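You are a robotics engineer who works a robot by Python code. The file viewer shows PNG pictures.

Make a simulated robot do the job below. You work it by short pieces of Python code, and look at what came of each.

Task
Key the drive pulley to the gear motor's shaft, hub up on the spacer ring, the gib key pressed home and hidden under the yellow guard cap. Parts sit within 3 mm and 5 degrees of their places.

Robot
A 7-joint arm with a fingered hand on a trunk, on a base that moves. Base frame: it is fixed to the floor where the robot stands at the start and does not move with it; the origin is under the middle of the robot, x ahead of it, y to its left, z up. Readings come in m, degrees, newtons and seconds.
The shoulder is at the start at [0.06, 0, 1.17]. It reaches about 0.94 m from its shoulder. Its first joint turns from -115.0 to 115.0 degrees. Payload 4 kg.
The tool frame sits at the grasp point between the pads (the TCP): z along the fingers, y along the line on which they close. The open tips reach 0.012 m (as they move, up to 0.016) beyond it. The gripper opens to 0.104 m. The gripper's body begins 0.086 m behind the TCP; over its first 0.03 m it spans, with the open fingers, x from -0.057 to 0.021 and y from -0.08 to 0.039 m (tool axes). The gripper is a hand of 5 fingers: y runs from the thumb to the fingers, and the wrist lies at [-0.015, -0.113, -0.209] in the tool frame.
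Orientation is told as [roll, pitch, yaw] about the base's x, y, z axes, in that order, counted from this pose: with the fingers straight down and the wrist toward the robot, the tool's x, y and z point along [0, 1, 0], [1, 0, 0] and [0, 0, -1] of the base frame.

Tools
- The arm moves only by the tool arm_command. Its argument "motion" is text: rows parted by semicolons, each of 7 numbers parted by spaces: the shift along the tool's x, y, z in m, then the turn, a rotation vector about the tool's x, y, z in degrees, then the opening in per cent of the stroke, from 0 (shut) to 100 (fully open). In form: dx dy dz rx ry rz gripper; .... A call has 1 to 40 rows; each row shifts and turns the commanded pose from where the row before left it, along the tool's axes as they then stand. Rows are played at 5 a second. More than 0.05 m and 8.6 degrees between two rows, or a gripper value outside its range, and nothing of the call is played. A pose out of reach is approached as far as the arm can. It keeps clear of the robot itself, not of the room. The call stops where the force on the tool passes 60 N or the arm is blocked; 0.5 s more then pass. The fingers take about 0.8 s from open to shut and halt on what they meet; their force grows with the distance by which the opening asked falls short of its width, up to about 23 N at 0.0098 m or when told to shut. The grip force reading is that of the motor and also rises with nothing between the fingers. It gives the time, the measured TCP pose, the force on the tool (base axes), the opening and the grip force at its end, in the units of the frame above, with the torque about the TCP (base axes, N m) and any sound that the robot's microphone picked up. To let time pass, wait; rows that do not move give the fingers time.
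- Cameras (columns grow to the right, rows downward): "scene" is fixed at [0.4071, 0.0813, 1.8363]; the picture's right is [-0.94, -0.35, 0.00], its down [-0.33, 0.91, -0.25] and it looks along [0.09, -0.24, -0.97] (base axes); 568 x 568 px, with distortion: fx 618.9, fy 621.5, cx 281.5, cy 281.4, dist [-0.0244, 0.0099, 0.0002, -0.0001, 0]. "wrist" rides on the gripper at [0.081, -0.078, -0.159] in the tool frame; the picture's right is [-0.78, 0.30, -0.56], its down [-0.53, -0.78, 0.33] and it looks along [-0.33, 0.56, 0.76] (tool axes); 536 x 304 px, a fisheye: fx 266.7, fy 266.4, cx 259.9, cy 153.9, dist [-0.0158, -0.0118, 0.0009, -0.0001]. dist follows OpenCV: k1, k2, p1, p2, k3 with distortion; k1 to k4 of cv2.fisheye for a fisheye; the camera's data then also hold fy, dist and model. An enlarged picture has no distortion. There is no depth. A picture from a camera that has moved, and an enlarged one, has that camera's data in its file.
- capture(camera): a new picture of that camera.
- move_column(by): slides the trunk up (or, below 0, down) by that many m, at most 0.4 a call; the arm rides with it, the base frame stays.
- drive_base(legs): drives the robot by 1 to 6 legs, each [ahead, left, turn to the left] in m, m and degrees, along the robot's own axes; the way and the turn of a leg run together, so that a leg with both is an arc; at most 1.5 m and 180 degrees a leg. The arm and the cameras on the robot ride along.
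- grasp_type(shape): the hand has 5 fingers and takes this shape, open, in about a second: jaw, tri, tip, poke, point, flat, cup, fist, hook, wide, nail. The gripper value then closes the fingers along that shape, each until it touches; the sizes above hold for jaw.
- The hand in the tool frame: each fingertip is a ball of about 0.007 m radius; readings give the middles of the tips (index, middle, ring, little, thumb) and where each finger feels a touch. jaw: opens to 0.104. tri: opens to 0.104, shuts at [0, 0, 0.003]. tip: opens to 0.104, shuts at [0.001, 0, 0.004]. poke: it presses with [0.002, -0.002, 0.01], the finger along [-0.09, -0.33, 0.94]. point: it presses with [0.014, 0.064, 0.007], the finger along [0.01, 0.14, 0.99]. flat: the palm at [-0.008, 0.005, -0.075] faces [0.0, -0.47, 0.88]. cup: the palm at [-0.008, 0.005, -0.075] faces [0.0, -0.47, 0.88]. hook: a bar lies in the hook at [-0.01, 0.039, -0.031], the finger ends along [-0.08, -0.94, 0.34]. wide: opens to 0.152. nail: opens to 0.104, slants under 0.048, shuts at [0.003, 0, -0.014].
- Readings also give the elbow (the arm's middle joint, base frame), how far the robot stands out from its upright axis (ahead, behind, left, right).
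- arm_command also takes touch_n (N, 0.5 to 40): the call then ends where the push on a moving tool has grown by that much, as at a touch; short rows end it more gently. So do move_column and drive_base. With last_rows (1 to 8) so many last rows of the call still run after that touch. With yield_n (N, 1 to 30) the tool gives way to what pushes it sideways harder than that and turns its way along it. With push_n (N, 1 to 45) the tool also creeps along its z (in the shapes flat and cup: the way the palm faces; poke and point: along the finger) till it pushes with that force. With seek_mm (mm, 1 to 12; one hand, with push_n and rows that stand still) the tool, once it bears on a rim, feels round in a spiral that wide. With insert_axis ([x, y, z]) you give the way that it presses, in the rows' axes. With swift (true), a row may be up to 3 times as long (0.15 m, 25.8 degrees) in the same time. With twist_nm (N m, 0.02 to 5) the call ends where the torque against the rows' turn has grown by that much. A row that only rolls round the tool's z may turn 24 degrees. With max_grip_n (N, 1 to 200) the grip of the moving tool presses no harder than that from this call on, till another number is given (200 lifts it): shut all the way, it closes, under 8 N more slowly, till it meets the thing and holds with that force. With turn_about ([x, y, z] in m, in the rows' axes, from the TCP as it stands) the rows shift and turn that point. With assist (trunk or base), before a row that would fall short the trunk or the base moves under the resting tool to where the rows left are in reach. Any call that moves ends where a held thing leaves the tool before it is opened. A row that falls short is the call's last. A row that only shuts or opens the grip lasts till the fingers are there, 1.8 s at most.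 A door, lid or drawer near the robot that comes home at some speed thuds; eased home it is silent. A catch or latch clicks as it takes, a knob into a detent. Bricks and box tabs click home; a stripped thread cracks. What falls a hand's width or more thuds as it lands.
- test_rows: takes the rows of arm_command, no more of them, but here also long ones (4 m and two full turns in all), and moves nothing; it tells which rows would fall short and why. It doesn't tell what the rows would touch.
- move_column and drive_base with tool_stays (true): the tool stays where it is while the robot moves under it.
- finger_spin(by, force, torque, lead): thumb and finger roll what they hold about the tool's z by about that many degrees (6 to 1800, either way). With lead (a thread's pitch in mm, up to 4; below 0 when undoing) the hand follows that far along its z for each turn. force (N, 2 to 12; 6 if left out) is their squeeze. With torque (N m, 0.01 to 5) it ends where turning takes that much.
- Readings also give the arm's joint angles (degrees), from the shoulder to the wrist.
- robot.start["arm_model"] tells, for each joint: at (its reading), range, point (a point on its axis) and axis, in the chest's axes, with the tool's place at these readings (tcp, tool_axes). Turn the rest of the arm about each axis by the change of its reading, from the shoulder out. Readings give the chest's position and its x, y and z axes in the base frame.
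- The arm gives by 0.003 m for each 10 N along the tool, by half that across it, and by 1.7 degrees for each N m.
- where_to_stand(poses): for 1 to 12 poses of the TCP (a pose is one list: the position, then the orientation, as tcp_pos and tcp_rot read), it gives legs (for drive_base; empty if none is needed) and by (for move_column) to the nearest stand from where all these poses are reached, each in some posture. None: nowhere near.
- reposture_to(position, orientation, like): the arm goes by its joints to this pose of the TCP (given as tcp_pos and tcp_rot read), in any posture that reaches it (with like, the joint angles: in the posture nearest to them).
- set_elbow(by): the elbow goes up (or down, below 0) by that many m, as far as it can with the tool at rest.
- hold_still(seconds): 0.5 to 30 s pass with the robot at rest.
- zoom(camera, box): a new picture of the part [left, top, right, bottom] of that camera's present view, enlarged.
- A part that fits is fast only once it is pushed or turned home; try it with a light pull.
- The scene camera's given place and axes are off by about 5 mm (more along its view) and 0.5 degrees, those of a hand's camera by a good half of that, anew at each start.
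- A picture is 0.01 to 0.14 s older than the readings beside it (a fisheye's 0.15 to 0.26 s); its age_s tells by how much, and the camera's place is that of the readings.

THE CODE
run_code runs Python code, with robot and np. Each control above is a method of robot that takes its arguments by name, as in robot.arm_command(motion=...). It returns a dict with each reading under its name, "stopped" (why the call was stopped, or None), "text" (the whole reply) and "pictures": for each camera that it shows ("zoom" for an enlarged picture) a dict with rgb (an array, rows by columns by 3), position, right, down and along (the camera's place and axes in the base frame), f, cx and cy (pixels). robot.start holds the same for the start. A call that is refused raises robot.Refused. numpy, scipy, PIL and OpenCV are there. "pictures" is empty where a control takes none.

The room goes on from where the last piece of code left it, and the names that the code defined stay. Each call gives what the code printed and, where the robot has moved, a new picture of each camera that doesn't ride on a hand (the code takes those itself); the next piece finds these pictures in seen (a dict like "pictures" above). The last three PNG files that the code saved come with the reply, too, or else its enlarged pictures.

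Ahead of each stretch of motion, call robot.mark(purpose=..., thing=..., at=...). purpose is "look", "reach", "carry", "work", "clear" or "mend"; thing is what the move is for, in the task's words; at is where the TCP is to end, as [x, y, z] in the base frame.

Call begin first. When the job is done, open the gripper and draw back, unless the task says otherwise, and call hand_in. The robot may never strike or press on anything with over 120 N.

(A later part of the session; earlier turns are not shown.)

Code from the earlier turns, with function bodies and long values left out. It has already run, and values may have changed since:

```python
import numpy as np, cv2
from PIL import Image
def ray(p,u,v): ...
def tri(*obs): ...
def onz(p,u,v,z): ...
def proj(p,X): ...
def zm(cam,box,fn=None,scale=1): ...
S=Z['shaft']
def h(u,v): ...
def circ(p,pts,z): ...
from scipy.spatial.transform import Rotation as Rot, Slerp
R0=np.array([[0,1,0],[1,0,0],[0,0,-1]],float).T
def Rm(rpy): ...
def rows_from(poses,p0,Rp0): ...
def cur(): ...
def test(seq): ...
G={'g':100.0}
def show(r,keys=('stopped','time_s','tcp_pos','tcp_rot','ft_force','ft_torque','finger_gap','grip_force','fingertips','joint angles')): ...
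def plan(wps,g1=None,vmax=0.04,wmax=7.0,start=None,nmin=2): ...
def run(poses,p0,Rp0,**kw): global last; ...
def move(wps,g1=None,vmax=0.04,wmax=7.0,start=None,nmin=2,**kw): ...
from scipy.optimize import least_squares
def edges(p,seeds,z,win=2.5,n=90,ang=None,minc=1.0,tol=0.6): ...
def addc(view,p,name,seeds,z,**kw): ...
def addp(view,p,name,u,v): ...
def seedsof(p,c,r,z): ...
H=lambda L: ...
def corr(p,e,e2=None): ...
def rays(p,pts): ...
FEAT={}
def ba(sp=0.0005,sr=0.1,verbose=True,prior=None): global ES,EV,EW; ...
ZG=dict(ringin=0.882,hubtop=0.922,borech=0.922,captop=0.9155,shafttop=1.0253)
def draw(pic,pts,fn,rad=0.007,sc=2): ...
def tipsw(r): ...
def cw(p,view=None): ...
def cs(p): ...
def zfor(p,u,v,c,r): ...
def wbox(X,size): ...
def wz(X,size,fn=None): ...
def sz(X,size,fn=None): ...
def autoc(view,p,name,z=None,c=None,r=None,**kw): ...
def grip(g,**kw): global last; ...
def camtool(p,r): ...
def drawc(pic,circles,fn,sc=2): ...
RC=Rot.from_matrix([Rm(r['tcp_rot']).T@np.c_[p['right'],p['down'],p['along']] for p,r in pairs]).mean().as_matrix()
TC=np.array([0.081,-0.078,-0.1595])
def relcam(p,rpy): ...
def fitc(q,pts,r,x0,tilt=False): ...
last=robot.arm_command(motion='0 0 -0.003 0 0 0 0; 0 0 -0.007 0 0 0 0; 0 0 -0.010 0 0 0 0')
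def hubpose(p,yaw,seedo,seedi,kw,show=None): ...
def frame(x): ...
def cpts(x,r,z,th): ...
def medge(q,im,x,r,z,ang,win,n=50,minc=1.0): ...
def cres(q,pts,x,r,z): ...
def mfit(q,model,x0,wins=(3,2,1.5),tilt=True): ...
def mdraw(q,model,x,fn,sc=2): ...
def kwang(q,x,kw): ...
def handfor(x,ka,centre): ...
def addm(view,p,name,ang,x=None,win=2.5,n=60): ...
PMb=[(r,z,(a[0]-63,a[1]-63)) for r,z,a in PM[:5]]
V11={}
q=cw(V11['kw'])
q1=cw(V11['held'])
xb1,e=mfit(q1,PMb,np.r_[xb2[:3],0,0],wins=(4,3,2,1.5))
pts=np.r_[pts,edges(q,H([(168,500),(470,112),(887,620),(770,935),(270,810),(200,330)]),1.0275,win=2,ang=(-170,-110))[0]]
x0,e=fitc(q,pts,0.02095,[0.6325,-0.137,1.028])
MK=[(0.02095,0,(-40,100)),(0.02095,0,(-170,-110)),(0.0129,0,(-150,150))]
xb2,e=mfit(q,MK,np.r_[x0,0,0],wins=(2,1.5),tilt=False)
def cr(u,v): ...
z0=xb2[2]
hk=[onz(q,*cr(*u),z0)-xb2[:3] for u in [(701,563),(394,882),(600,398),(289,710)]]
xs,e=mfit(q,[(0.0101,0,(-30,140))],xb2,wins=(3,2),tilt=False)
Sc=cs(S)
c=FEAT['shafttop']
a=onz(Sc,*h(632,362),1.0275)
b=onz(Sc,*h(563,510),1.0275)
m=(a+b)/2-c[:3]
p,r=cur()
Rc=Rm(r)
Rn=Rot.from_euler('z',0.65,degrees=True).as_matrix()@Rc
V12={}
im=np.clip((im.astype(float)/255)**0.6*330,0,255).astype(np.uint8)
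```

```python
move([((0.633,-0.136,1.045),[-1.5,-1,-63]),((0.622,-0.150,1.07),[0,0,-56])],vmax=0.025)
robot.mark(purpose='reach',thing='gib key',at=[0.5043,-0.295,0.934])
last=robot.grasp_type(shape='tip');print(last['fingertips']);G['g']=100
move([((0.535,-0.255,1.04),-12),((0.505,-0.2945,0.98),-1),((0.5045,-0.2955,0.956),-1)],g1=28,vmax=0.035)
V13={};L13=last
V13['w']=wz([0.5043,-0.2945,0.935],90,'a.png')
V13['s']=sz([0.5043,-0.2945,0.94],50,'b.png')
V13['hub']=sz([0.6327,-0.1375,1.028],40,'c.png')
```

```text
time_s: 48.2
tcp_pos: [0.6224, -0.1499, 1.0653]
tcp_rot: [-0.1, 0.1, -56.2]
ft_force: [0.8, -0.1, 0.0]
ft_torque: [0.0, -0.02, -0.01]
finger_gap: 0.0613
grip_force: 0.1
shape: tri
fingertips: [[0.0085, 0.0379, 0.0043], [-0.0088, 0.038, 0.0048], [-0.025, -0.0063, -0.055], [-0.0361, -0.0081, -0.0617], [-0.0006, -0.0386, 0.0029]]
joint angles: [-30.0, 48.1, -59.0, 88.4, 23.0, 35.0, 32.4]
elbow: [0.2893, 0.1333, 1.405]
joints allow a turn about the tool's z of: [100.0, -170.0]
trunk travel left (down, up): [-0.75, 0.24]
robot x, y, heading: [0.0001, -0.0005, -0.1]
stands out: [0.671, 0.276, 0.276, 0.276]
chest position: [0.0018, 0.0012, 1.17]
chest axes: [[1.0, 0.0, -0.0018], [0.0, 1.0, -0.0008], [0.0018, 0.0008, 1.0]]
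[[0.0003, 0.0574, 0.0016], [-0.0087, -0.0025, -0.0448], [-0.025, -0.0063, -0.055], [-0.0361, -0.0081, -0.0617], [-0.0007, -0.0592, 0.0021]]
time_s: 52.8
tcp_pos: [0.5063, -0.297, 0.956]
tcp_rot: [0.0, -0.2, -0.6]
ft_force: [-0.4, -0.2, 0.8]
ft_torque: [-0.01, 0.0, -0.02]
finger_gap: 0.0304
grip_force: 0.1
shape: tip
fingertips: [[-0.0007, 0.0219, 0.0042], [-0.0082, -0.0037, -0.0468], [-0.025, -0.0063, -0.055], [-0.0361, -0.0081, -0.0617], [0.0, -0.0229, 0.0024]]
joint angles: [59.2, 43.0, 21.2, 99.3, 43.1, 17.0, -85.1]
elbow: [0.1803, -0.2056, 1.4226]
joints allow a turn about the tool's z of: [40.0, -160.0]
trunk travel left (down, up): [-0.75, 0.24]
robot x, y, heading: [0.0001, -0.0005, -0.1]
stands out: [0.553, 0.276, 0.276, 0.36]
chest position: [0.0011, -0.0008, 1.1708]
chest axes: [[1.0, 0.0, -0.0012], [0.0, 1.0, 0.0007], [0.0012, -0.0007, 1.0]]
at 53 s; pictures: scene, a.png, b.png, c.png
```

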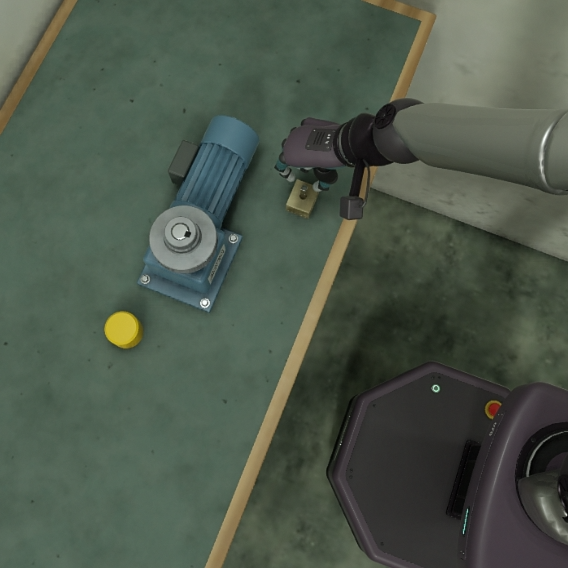

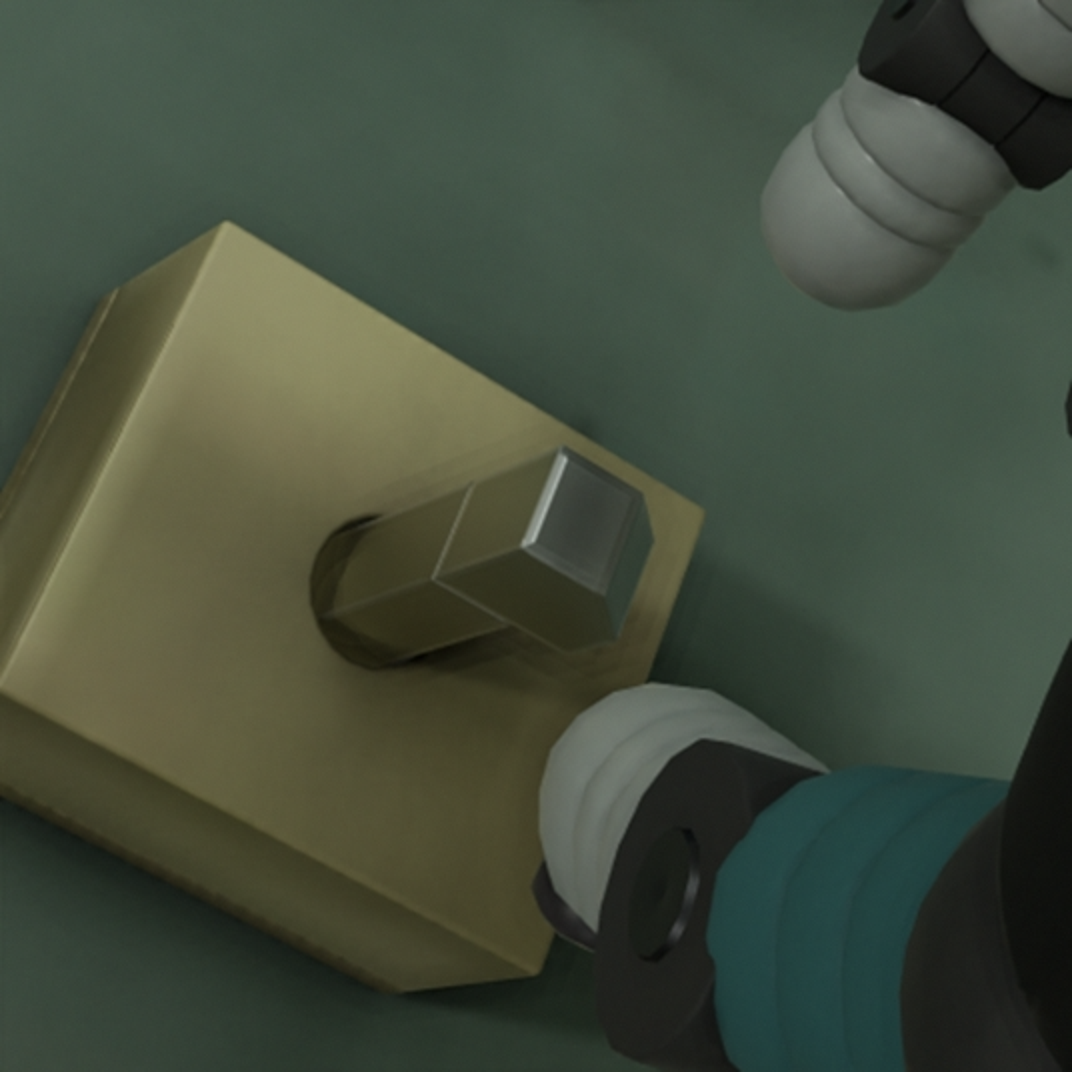

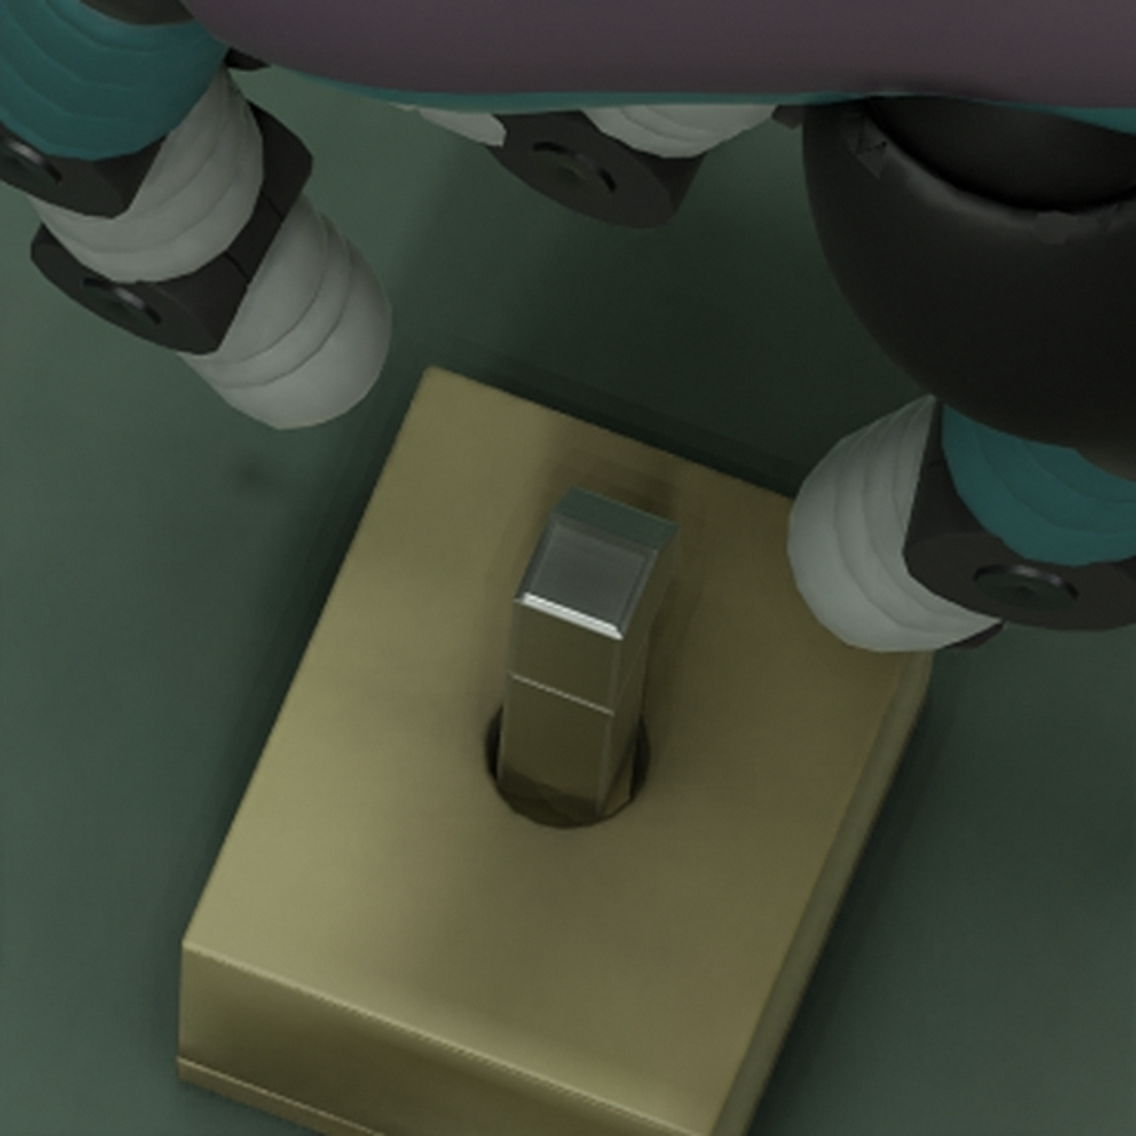

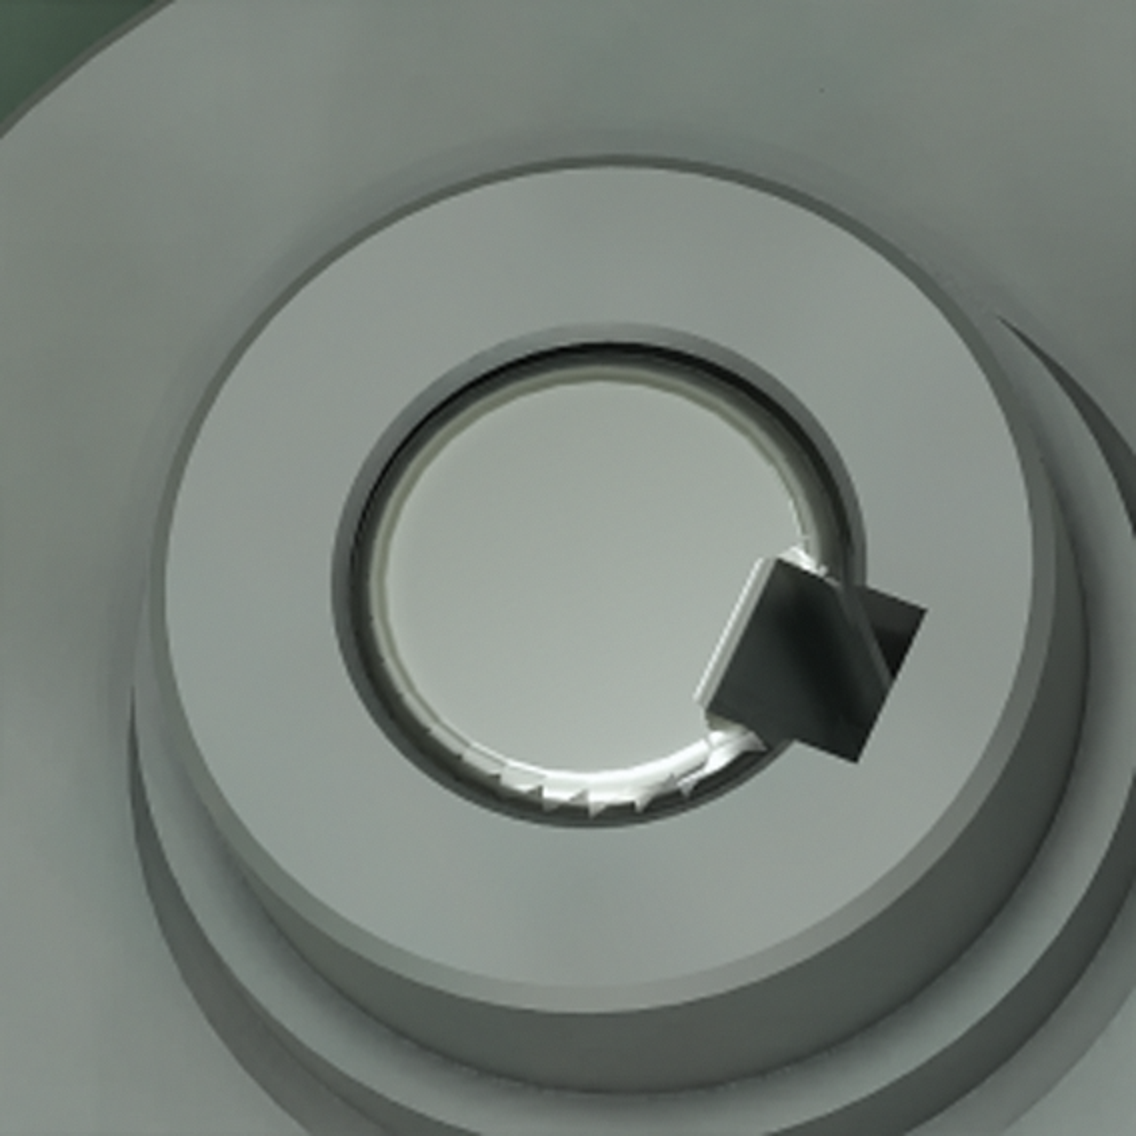

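```python
w=V13['w'];s=V13['s']
for n,u in dict(keyt1=(562,448),keyt2=(523,546),blk4=(226,220),blk1=(705,513),blk2=(539,974)).items(): addp('W13',w,n,*h(*u))
for n,u,v in [('kl1',(472,484),(510,674)),('kl2',(436,580),(613,713)),('kn2',(615,640),(678,525)),('kn1',(654,540),(572,486)),('keyt3',(604,596),(658,553)),('keyt4',(643,495),(552,514))]:
    addp('W13',w,n,*h(*u));addp('S',s,n,*h(*v))
ba(sp=0.001,sr=0.15,prior=[('shafttop',2,1.028,0.001)],verbose=False)
print(EV['W13'])
for n in ('keyt1','keyt2','keyt3','keyt4','kl1','kl2','kn1','kn2'): print(n,FEAT[n])
qw=cw(w,'W13');qs=cs(s)
ti=tri((qw,*h(858,213)),(qs,*h(298,337)));tt=tri((qw,*h(655,800)),(qs,*h(887,553)));print(ti,tt)
print(tipsw(L13)[[0,4]])
def onx(p,u,v,x):
    o,d=ray(p,u,v);return o+d*(x-o[0])/d[0]
x2=FEAT['kl2'][0]
print('nose bottom',onx(qw,*h(558,653),x2),'body edge',onx(qw,*h(508,624),x2),onx(qw,*h(410,659),x2),onx(qw,*h(325,617),x2))
print('tcp from cam',qw['position']-Rm(L13['tcp_rot'])@(corr(dict(position=TC,right=RC[:,0],down=RC[:,1],along=RC[:,2]),EW)['position']))
Sh=cs(V13['hub'])
for n,u in dict(h1=(929,609),h2=(858,765),s1=(779,559),s2=(706,710)).items(): print(n,onz(Sh,*h(*u),1.0277))
print(circ(Sh,H([(165,600),(615,168),(1032,560),(590,987)]),1.0277))
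```

```text
[ 0.0004  0.0004  0.0003 -0.     -0.0013 -0.0003]
keyt1 [ 0.5082 -0.2912  0.9386]
keyt2 [ 0.5004 -0.2909  0.9391]
keyt3 [ 0.5002 -0.2978  0.9388]
keyt4 [ 0.508  -0.298   0.9389]
kl1 [ 0.5081 -0.2912  0.9257]
kl2 [ 0.5004 -0.291   0.9259]
kn1 [ 0.5081 -0.3029  0.933 ]
kn2 [ 0.5003 -0.3028  0.9326]
(array([ 0.5266, -0.2978,  0.9554]), [array([ 0.0001,  0.0007, -0.0003]), array([-0.0001, -0.0007,  0.0003])]) (array([ 0.4839, -0.2971,  0.9552]), [array([ 0.0002,  0.0007, -0.0003]), array([-0.0002, -0.0007,  0.0003])])
[[ 0.5282 -0.2979  0.9519]
 [ 0.4834 -0.2968  0.9535]]
nose bottom [ 0.5004 -0.3025  0.9248] body edge [ 0.5004 -0.2979  0.9251] [ 0.5004 -0.2983  0.909 ] [ 0.5004 -0.2909  0.9084]
tcp from cam [ 0.5062 -0.2973  0.9561]
h1 [ 0.6171 -0.1419  1.0277]
h2 [ 0.6172 -0.1333  1.0277]
s1 [ 0.6249 -0.1417  1.0277]
s2 [ 0.6252 -0.1333  1.0277]
(array([ 0.6327, -0.1379]), np.float64(0.02098862481187655), np.float64(1.979441556117234e-06))
at 53 s; pictures: none, as the robot has not moved
```

```python
p,r=cur();Rc=Rm(r);Rn=Rot.from_euler('z',-0.8,degrees=True).as_matrix()@Rc
d=np.array([-0.0014,0.0018,0])
run([(p+d*0.6+[0,0,-0.005],Rn,25),(p+d+[0,0,-0.013],Rn,22),(p+d+[0,0,-0.019],Rn,19),(p+d+[0,0,-0.022],Rn,18)],p,Rc)
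V14={};L14=last
BOXK=wbox(np.array(last['tcp_pos'])+[0,0,-0.015],100)
V14['w']=zm('wrist',BOXK,'a.png',2)
V14['s']=sz([0.5043,-0.2945,0.93],40,'b.png')
```

```text
time_s: 54.1
tcp_pos: [0.503, -0.2953, 0.9332]
tcp_rot: [0.0, 0.0, -1.6]
ft_force: [0.0, -0.4, 0.5]
ft_torque: [0.0, 0.01, 0.03]
finger_gap: 0.0155
grip_force: 0.1
shape: tip
fingertips: [[0.0004, 0.0147, 0.0042], [-0.0088, -0.004, -0.0475], [-0.0248, -0.0066, -0.056], [-0.0363, -0.0079, -0.0635], [-0.0003, -0.0153, 0.0033]]
joint angles: [60.9, 46.2, 23.6, 99.9, 43.9, 13.2, -87.3]
elbow: [0.1818, -0.2201, 1.4123]
joints allow a turn about the tool's z of: [360.0, -160.0]
trunk travel left (down, up): [-0.75, 0.24]
robot x, y, heading: [0.0001, -0.0005, -0.1]
stands out: [0.546, 0.276, 0.276, 0.358]
chest position: [0.001, -0.0008, 1.1708]
chest axes: [[1.0, 0.0, -0.0011], [0.0, 1.0, 0.0007], [0.0011, -0.0007, 1.0]]
at 54 s; pictures: scene, a.png, b.png
```

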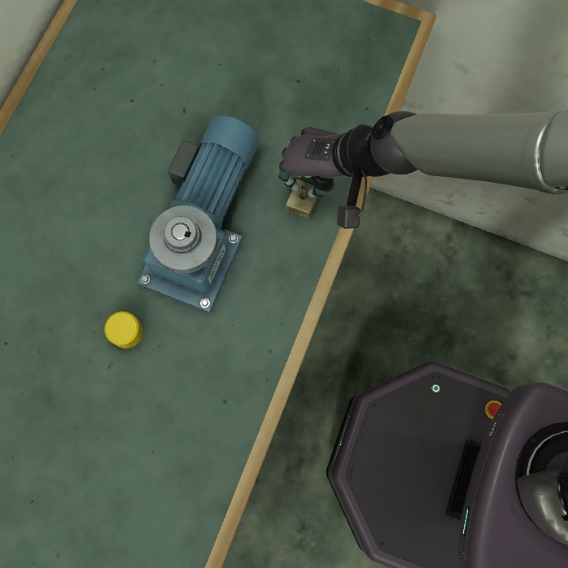

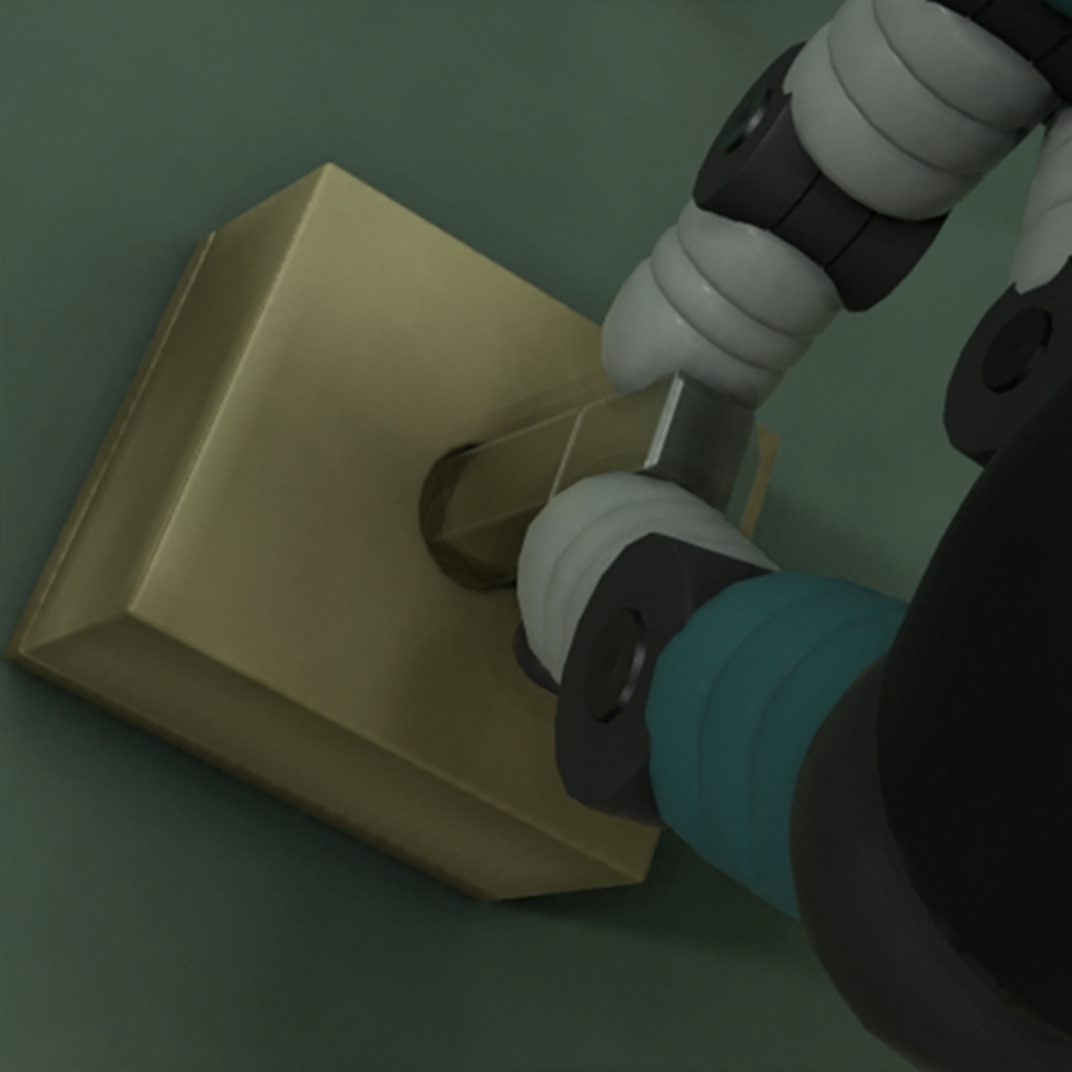

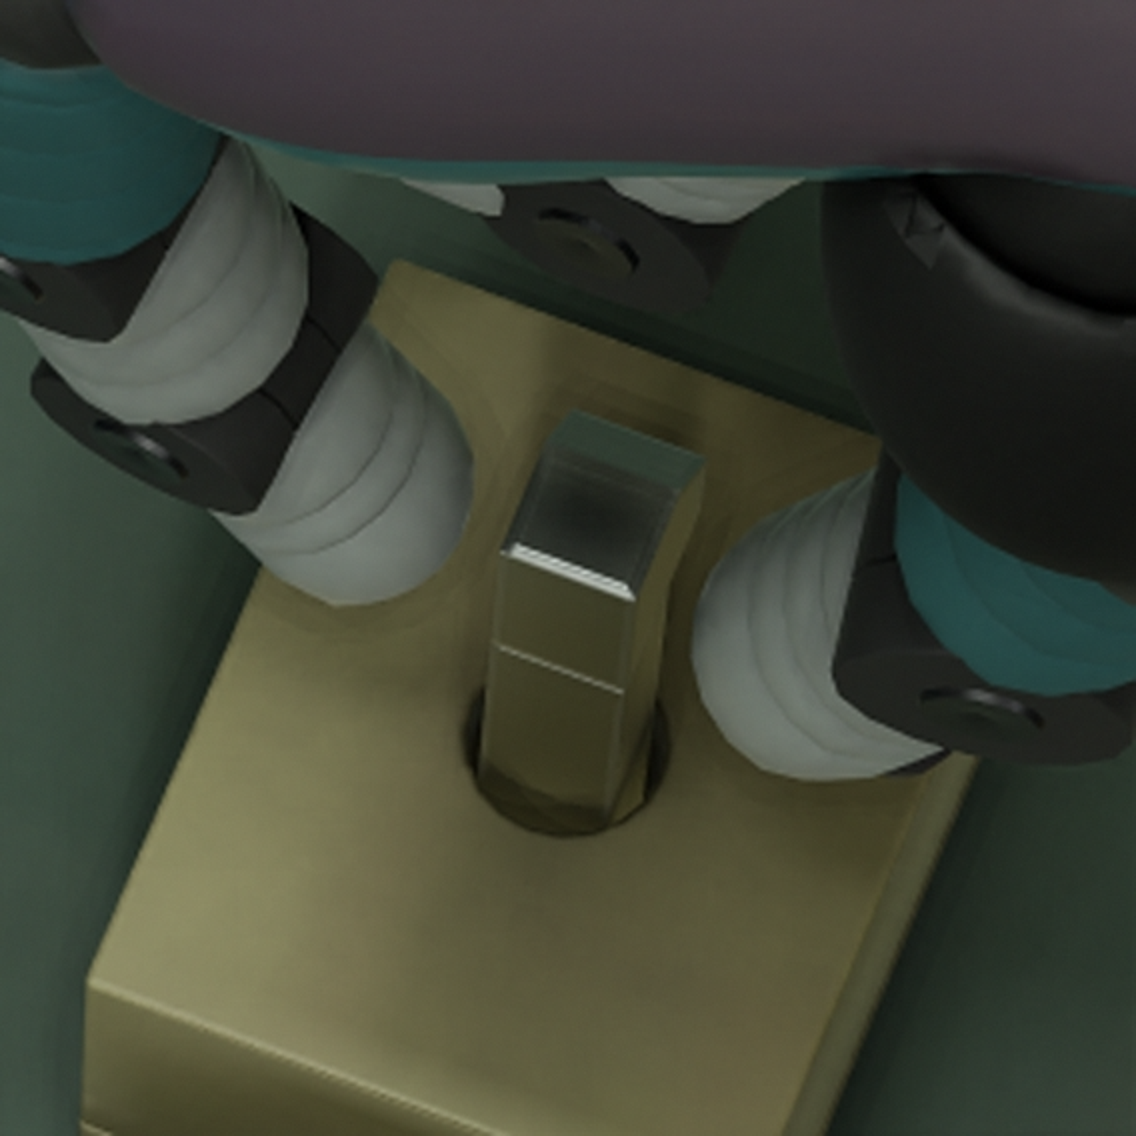

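```python
grip(0,max_grip_n=10)
V14['held']=zm('wrist',BOXK)
robot.mark(purpose='carry',thing='gib key',at=[0.621,-0.1375,1.04])
last=robot.arm_command(motion='0 0 -0.004 0 0 0 0; 0 0 -0.008 0 0 0 0; 0 0 -0.010 0 0 0 0; 0 0 -0.012 0 0 0 0; 0 0 -0.008 0 0 0 0');print(last['text'])
V15={};L15=last
V15['w']=zm('wrist',BOXK,'a.png',2)
V15['s']=sz([0.5043,-0.2945,0.955],40,'b.png')
Image.fromarray(V14['held']['rgb']).resize((1072,1072),Image.BICUBIC).save('c.png')
```

```text
time_s: 55.4
tcp_pos: [0.5032, -0.2953, 0.933]
tcp_rot: [0.0, 0.0, -1.6]
ft_force: [0.3, -0.1, 0.0]
mean force: [-0.08, 0.14, 0.42]
ft_torque: [0.02, 0.02, 0.04]
finger_gap: 0.0022
grip_force: 10.0
shape: tip
fingertips: [[0.0008, 0.0075, 0.0046], [-0.0086, -0.0042, -0.0517], [-0.0257, -0.0059, -0.0587], [-0.0354, -0.0081, -0.0642], [0.0002, -0.0095, 0.0026]]
touch: [[0.0012, 0.0035, 0.004], -, -, -, [0.0006, -0.0056, 0.003]]
joint angles: [60.9, 46.2, 23.7, 99.9, 43.9, 13.2, -87.4]
elbow: [0.1829, -0.2182, 1.4135]
joints allow a turn about the tool's z of: [360.0, -160.0]
trunk travel left (down, up): [-0.75, 0.24]
robot x, y, heading: [0.0001, -0.0005, -0.1]
stands out: [0.546, 0.276, 0.276, 0.358]
chest position: [0.0011, -0.0008, 1.1708]
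chest axes: [[1.0, 0.0, -0.0012], [0.0, 1.0, 0.0007], [0.0012, -0.0007, 1.0]]
time_s: 56.9
tcp_pos: [0.5033, -0.2959, 0.9777]
tcp_rot: [0.0, 0.0, -1.6]
ft_force: [0.8, -0.2, -0.1]
ft_torque: [-0.01, -0.01, 0.0]
finger_gap: 0.0015
grip_force: 10.2
shape: tip
fingertips: [[0.0006, 0.0066, 0.0042], [-0.0098, -0.0017, -0.059], [-0.0252, -0.0051, -0.0653], [-0.0365, -0.0058, -0.0708], [0.0002, -0.0095, 0.0026]]
touch: [[0.0007, 0.003, 0.0043], -, -, -, [-0.0007, -0.0048, 0.003]]
joint angles: [57.9, 39.5, 19.5, 100.1, 42.2, 18.9, -81.6]
elbow: [0.1746, -0.1883, 1.4425]
joints allow a turn about the tool's z of: [220.0, -160.0]
trunk travel left (down, up): [-0.75, 0.24]
robot x, y, heading: [0.0001, -0.0005, -0.1]
stands out: [0.547, 0.276, 0.276, 0.358]
chest position: [0.001, -0.0007, 1.1708]
chest axes: [[1.0, 0.0, -0.0011], [0.0, 1.0, 0.0006], [0.0011, -0.0006, 1.0]]
at 57 s; pictures: scene, a.png, b.png, c.png
```

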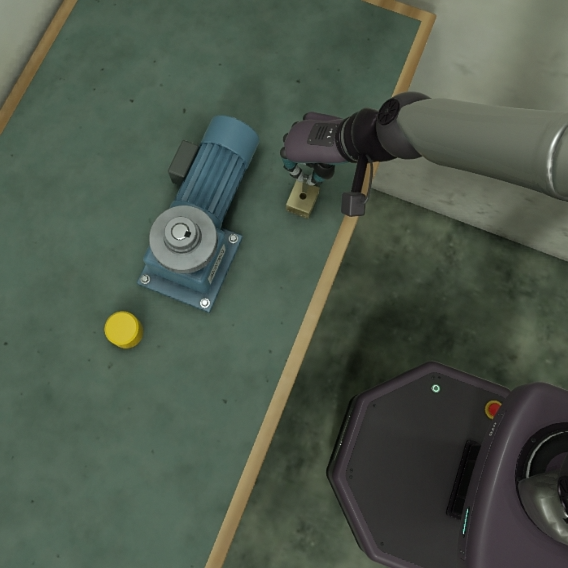

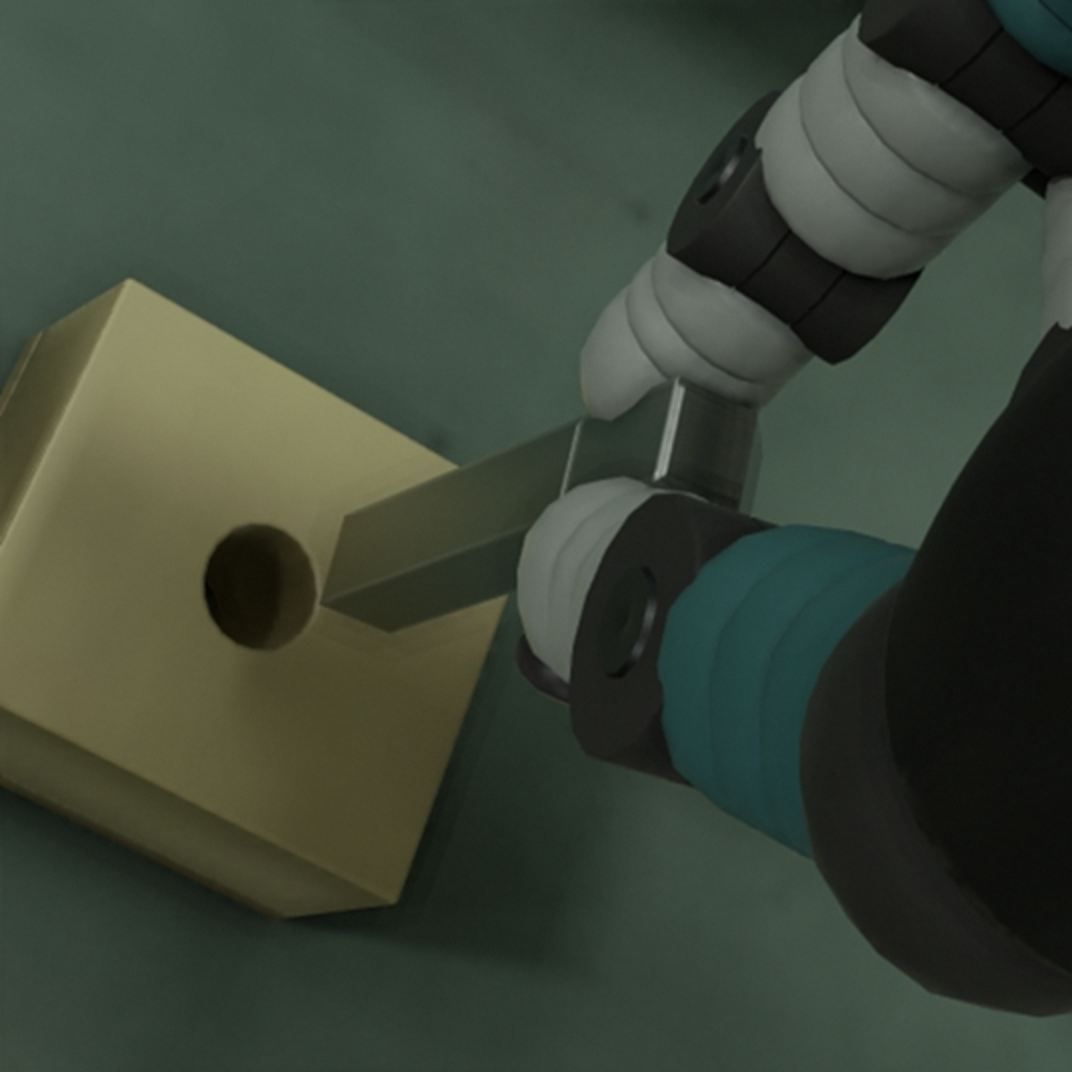

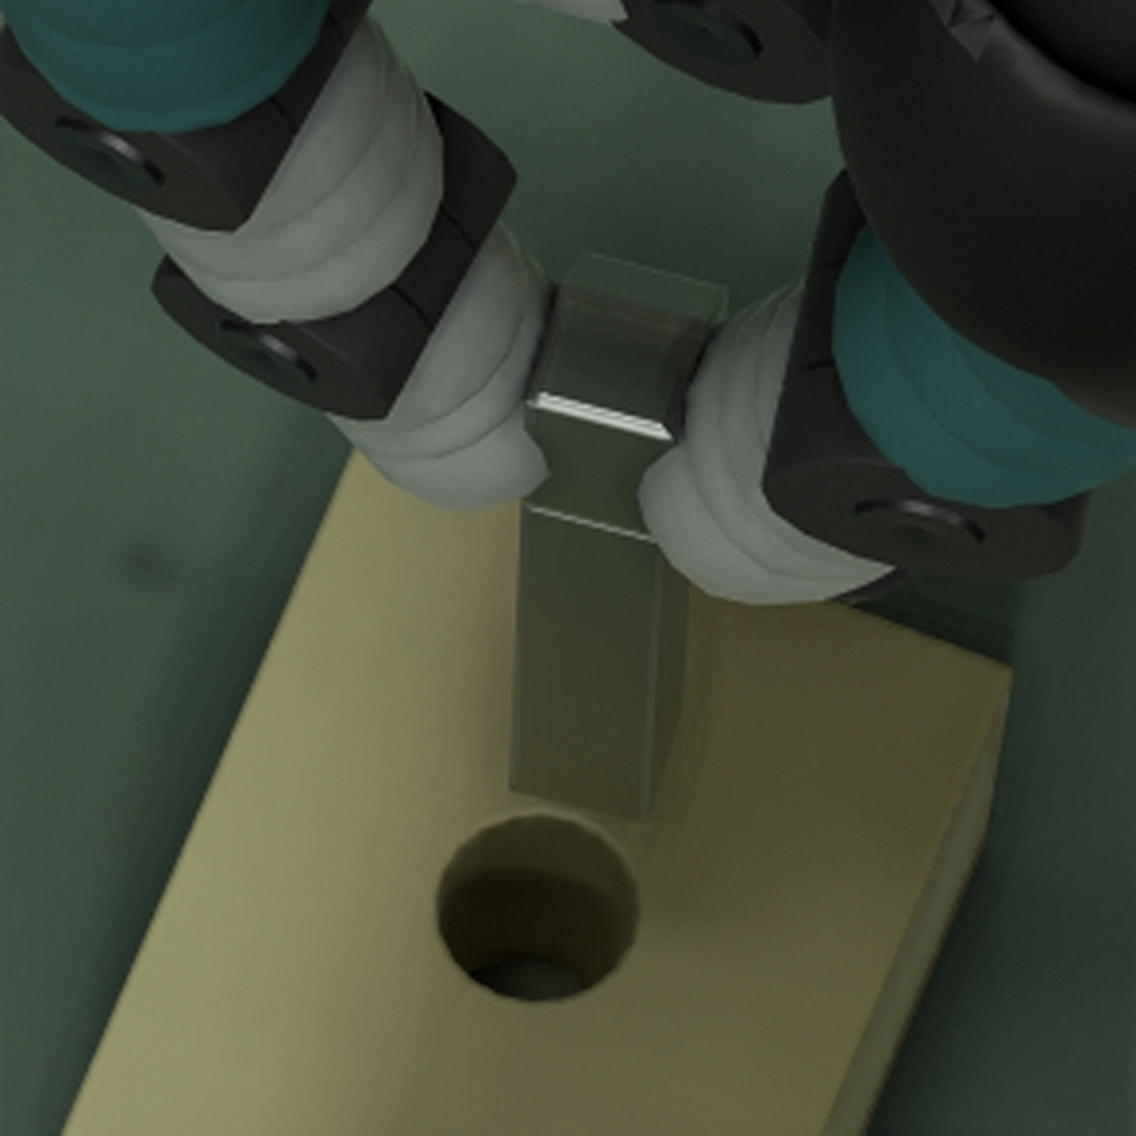

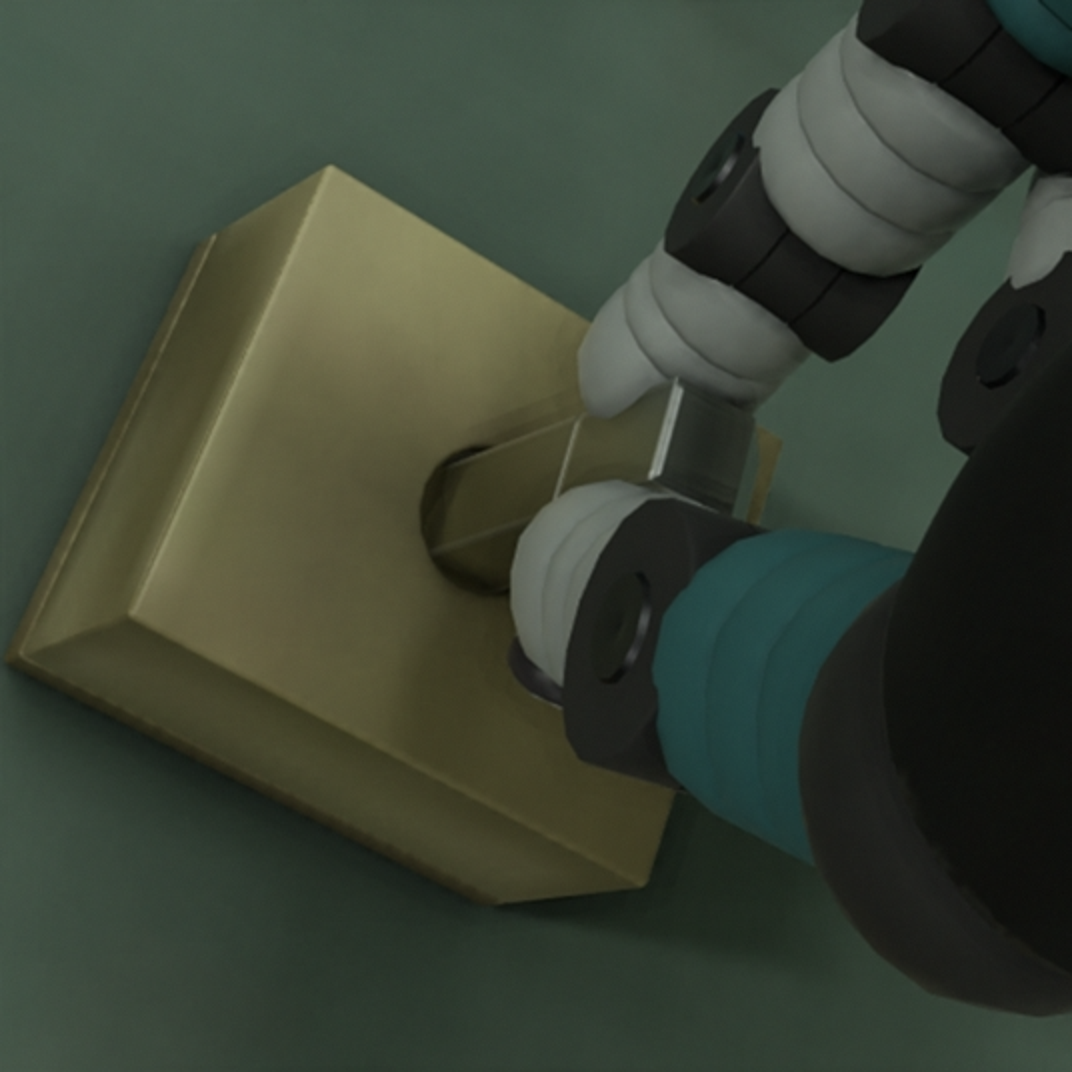

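```python
w=V15['w'];s=V15['s']
addp('W15',w,'blk4',*h(129,278));addp('W15',w,'blk2',*h(397,904))
ZG['hole']=0.908
addc('S',s,'hole',H([(437,905),(538,813),(639,905),(535,1001)]),0.908)
addc('W15',w,'hole',H([(204,585),(260,522),(317,590),(262,651)]),0.908)
for n,u,v in [('Kt1',(677,377),(526,403)),('Kt2',(654,480),(675,440)),('Kb1',(344,515),(509,790)),('Kb2',(320,603),(648,823))]:
    addp('W15',w,n,*h(*u));addp('S',s,n,*h(*v))
ba(sp=0.001,sr=0.15,prior=[('shafttop',2,1.028,0.001)],verbose=False)
print(EV['W15'],FEAT['hole'])
for n in ('Kt1','Kt2','Kb1','Kb2'): print(n,FEAT[n])
def KM(L): 
    a,b=0.0039,0.0035
    return dict(t1=(a,b,0),t2=(-a,b,0),t3=(-a,-b,0),t4=(a,-b,0),l1=(a,b,-0.0131),l2=(-a,b,-0.0131),n1=(a,-0.0083,-0.0061),n2=(-a,-0.0083,-0.0061),
      b1=(a,b,-L),b2=(-a,b,-L),b3=(-a,-b,-L),b4=(a,-b,-L))
def kfit(obs,x0,L=None):
    def res(x):
        M=KM(x[6] if L is None else L);R=Rot.from_rotvec(x[3:6]).as_matrix()
        return np.concatenate([proj(q,x[:3]+R@np.array(M[n]))-h(*u) for q,d in obs for n,u in d.items()]+[[0 if L is None else (x[6]-L)*1e3]])
    s_=least_squares(res,x0,x_scale=1e-3);sd=np.sqrt(np.diag(np.linalg.inv(s_.jac.T@s_.jac)))*0.7
    print('pos',s_.x[:3],'rot',np.degrees(s_.x[3:6]),'L',s_.x[6].round(4),'rms px',np.sqrt((s_.fun**2).mean()).round(2),'sd',sd[:3],np.degrees(sd[3:6]));return s_.x
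qw=cw(w,'W15');qs=cs(s)
OW=dict(t1=(677,377),t2=(654,480),b1=(344,515),b2=(320,603),b3=(389,633),l1=(580,420))
OS=dict(t1=(526,403),t2=(675,440),n1=(586,251),n2=(728,287),l1=(521,505),b1=(509,790),b2=(648,823))
xk=kfit([(qw,OW),(qs,OS)],[0.504,-0.2945,0.983,0,0,0,0.05])
def kdraw(q,x,fn,extra=(),sc=2):
    im=cv2.resize(q['rgb'][...,::-1],None,fx=sc,fy=sc,interpolation=cv2.INTER_CUBIC).copy()
    R=Rot.from_rotvec(x[3:6]).as_matrix()
    for X in [x[:3]+R@np.array(v) for v in KM(x[6]).values()]+list(extra):
        u=proj(q,X)*sc+0.5;cv2.circle(im,(int(round(u[0])),int(round(u[1]))),2,(0,0,255),-1)
    cv2.imwrite(fn,im)
kdraw(qw,xk,'a.png');kdraw(qs,xk,'b.png')
```

```text
S hole 49 [ 0.5079 -0.2915] 0.00567 0.12
W15 hole 79 [ 0.5048 -0.297 ] 0.00571 0.12
[-0.0001 -0.0001  0.0004  0.0047 -0.0004  0.0004] [ 0.5045 -0.2948  0.9073  0.0057]
Kt1 [ 0.5072 -0.2919  0.9801]
Kt2 [ 0.4991 -0.2924  0.9807]
Kb1 [ 0.506  -0.2917  0.9296]
Kb2 [ 0.498  -0.2924  0.9301]
pos [ 0.5035 -0.2957  0.9804] rot [-0.0866  1.1903  4.5498] L 0.0514 rms px 1.0 sd [0.0001 0.0001 0.0002] [0.1811 0.1049 0.248 ]
at 57 s; pictures: a.png, b.png
```

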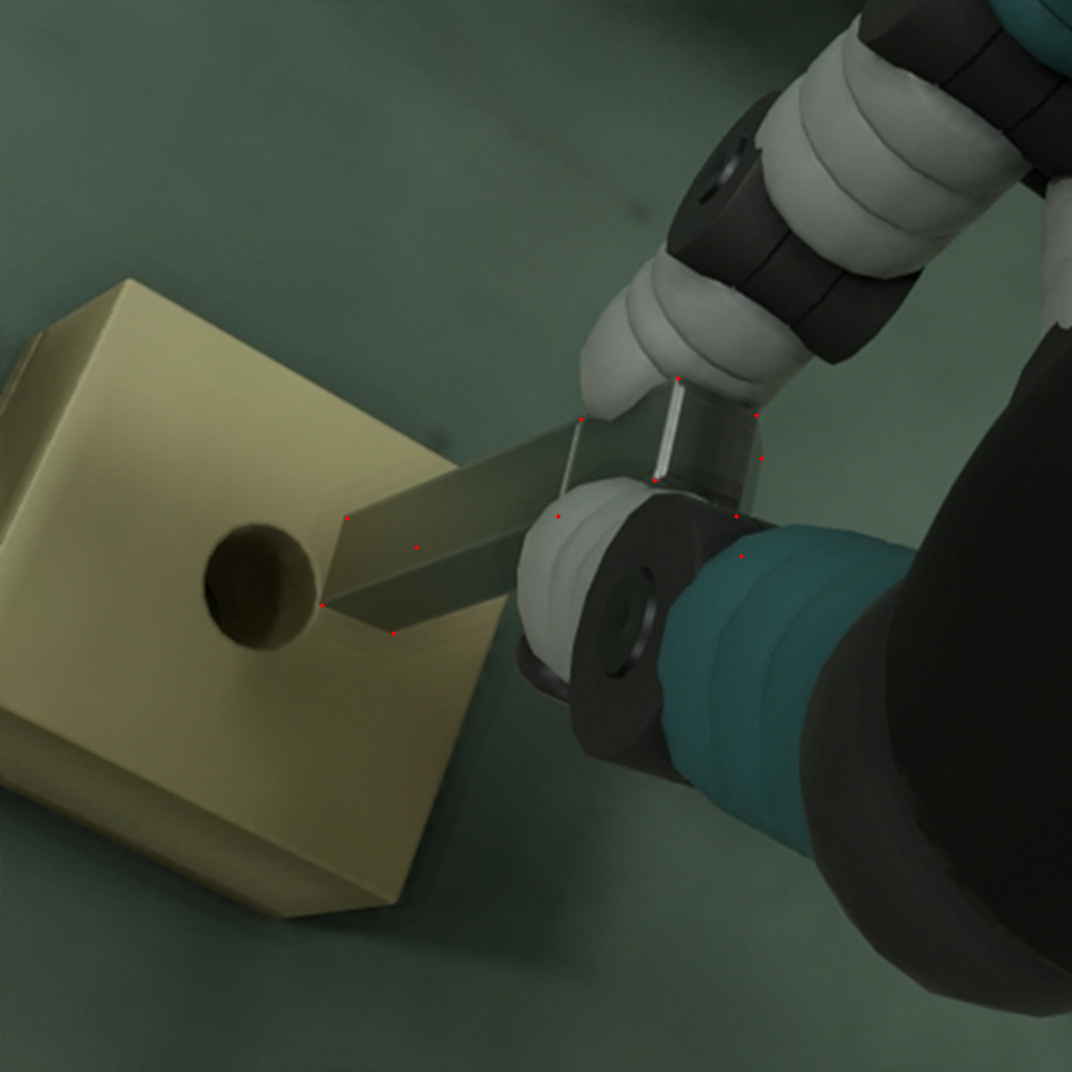

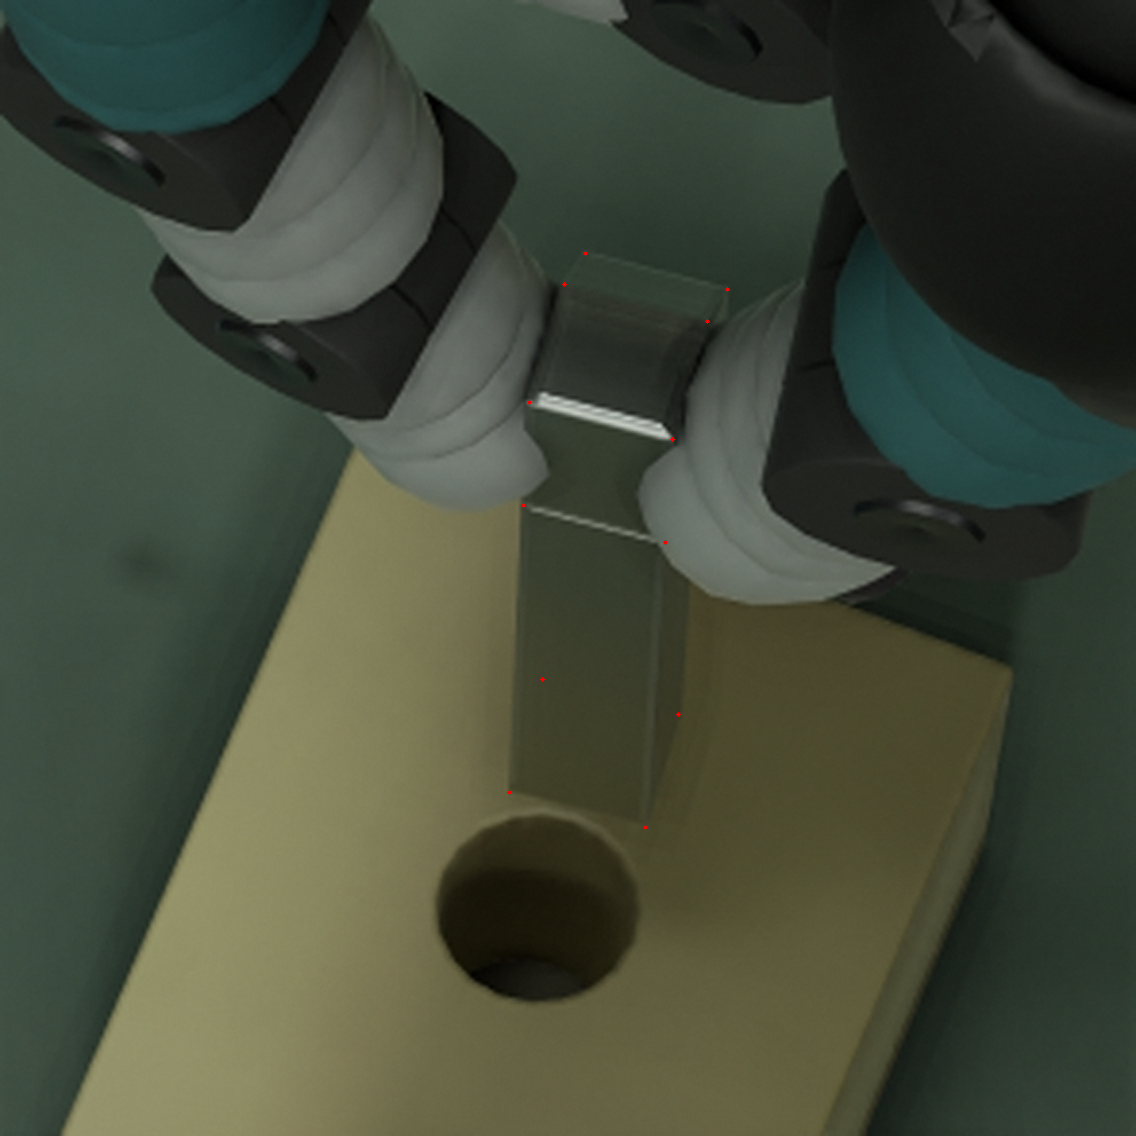

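```python
def tcp_from(q):
    c=corr(dict(position=TC,right=RC[:,0],down=RC[:,1],along=RC[:,2]),EW)
    Ct=np.c_[c['right'],c['down'],c['along']];Cw=np.c_[q['right'],q['down'],q['along']]
    R=Cw@Ct.T;return q['position']-R@c['position'],R
pt,Rt=tcp_from(qw);print(pt,Rot.from_matrix(Rt@R0.T).as_euler('xyz',degrees=True))
Rk=Rot.from_rotvec(xk[3:6]).as_matrix()
KT=Rt.T@(xk[:3]-pt);KR=Rt.T@Rk;print(KT)
SLOT=np.array([0.6211,-0.1375,1.0277]);Rgoal=Rot.from_euler('z',-91.3,degrees=True).as_matrix()
Rt2=Rgoal@KR.T;pe=SLOT+[0,0,0.0514+0.006]-Rt2@KT;re=Rot.from_matrix(Rt2@R0.T).as_euler('xyz',degrees=True);print(pe,re)
pl=plan([((0.520,-0.275,1.05),[0,0,-20]),((0.580,-0.190,1.093),[re[0]/2,re[1]/2,-65]),(pe,re)],vmax=0.03,wmax=7)
t=robot.test_rows(motion=rows_from(*pl))['text'];print(len(pl[0]),t)
if t.startswith('every row'):
    run(*pl)
    V16={};L16=last
    V16['w']=zm('wrist',BOXK,'a.png',2)
    V16['z']=wz(SLOT+[0.005,0,0.004],60,'b.png')
    V16['s']=sz(SLOT+[0,0,0.02],60,'c.png')
```

```text
[ 0.5036 -0.2946  0.9759] [ 0.3031 -0.1091 -1.6857]
[-0.0011 -0.0001 -0.0044]
[ 0.6222 -0.1378  1.0807] [  0.4717  -1.2903 -97.5377]
16 every row is in reach
fingertips at the last pose, as now bent (base frame): [[0.623, -0.145, 1.076], [0.613, -0.133, 1.138], [0.598, -0.128, 1.144], [0.586, -0.125, 1.149], [0.624, -0.127, 1.076]]
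time_s: 61.5
tcp_pos: [0.6232, -0.1372, 1.0806]
tcp_rot: [0.5, -1.2, -97.4]
ft_force: [0.1, -0.8, -0.9]
ft_torque: [0.01, -0.01, 0.0]
finger_gap: 0.0012
grip_force: 10.2
shape: tip
fingertips: [[0.0027, 0.0081, 0.0048], [-0.0098, -0.0017, -0.059], [-0.0252, -0.0051, -0.0653], [-0.0365, -0.0058, -0.0708], [0.0011, -0.0095, 0.0026]]
touch: [[0.0014, 0.0044, 0.0041], -, -, -, [0.0011, -0.0043, 0.0035]]
joint angles: [-32.0, 63.1, -71.7, 70.5, 21.9, 69.3, 74.3]
elbow: [0.3227, 0.1657, 1.3285]
joints allow a turn about the tool's z of: [50.0, -220.0]
trunk travel left (down, up): [-0.75, 0.24]
robot x, y, heading: [0.0001, -0.0005, -0.1]
stands out: [0.674, 0.276, 0.276, 0.276]
chest position: [0.0027, 0.0012, 1.1687]
chest axes: [[1.0, 0.0, -0.002], [0.0, 1.0, -0.001], [0.002, 0.001, 1.0]]
at 61 s; pictures: scene, a.png, b.png, c.png
```

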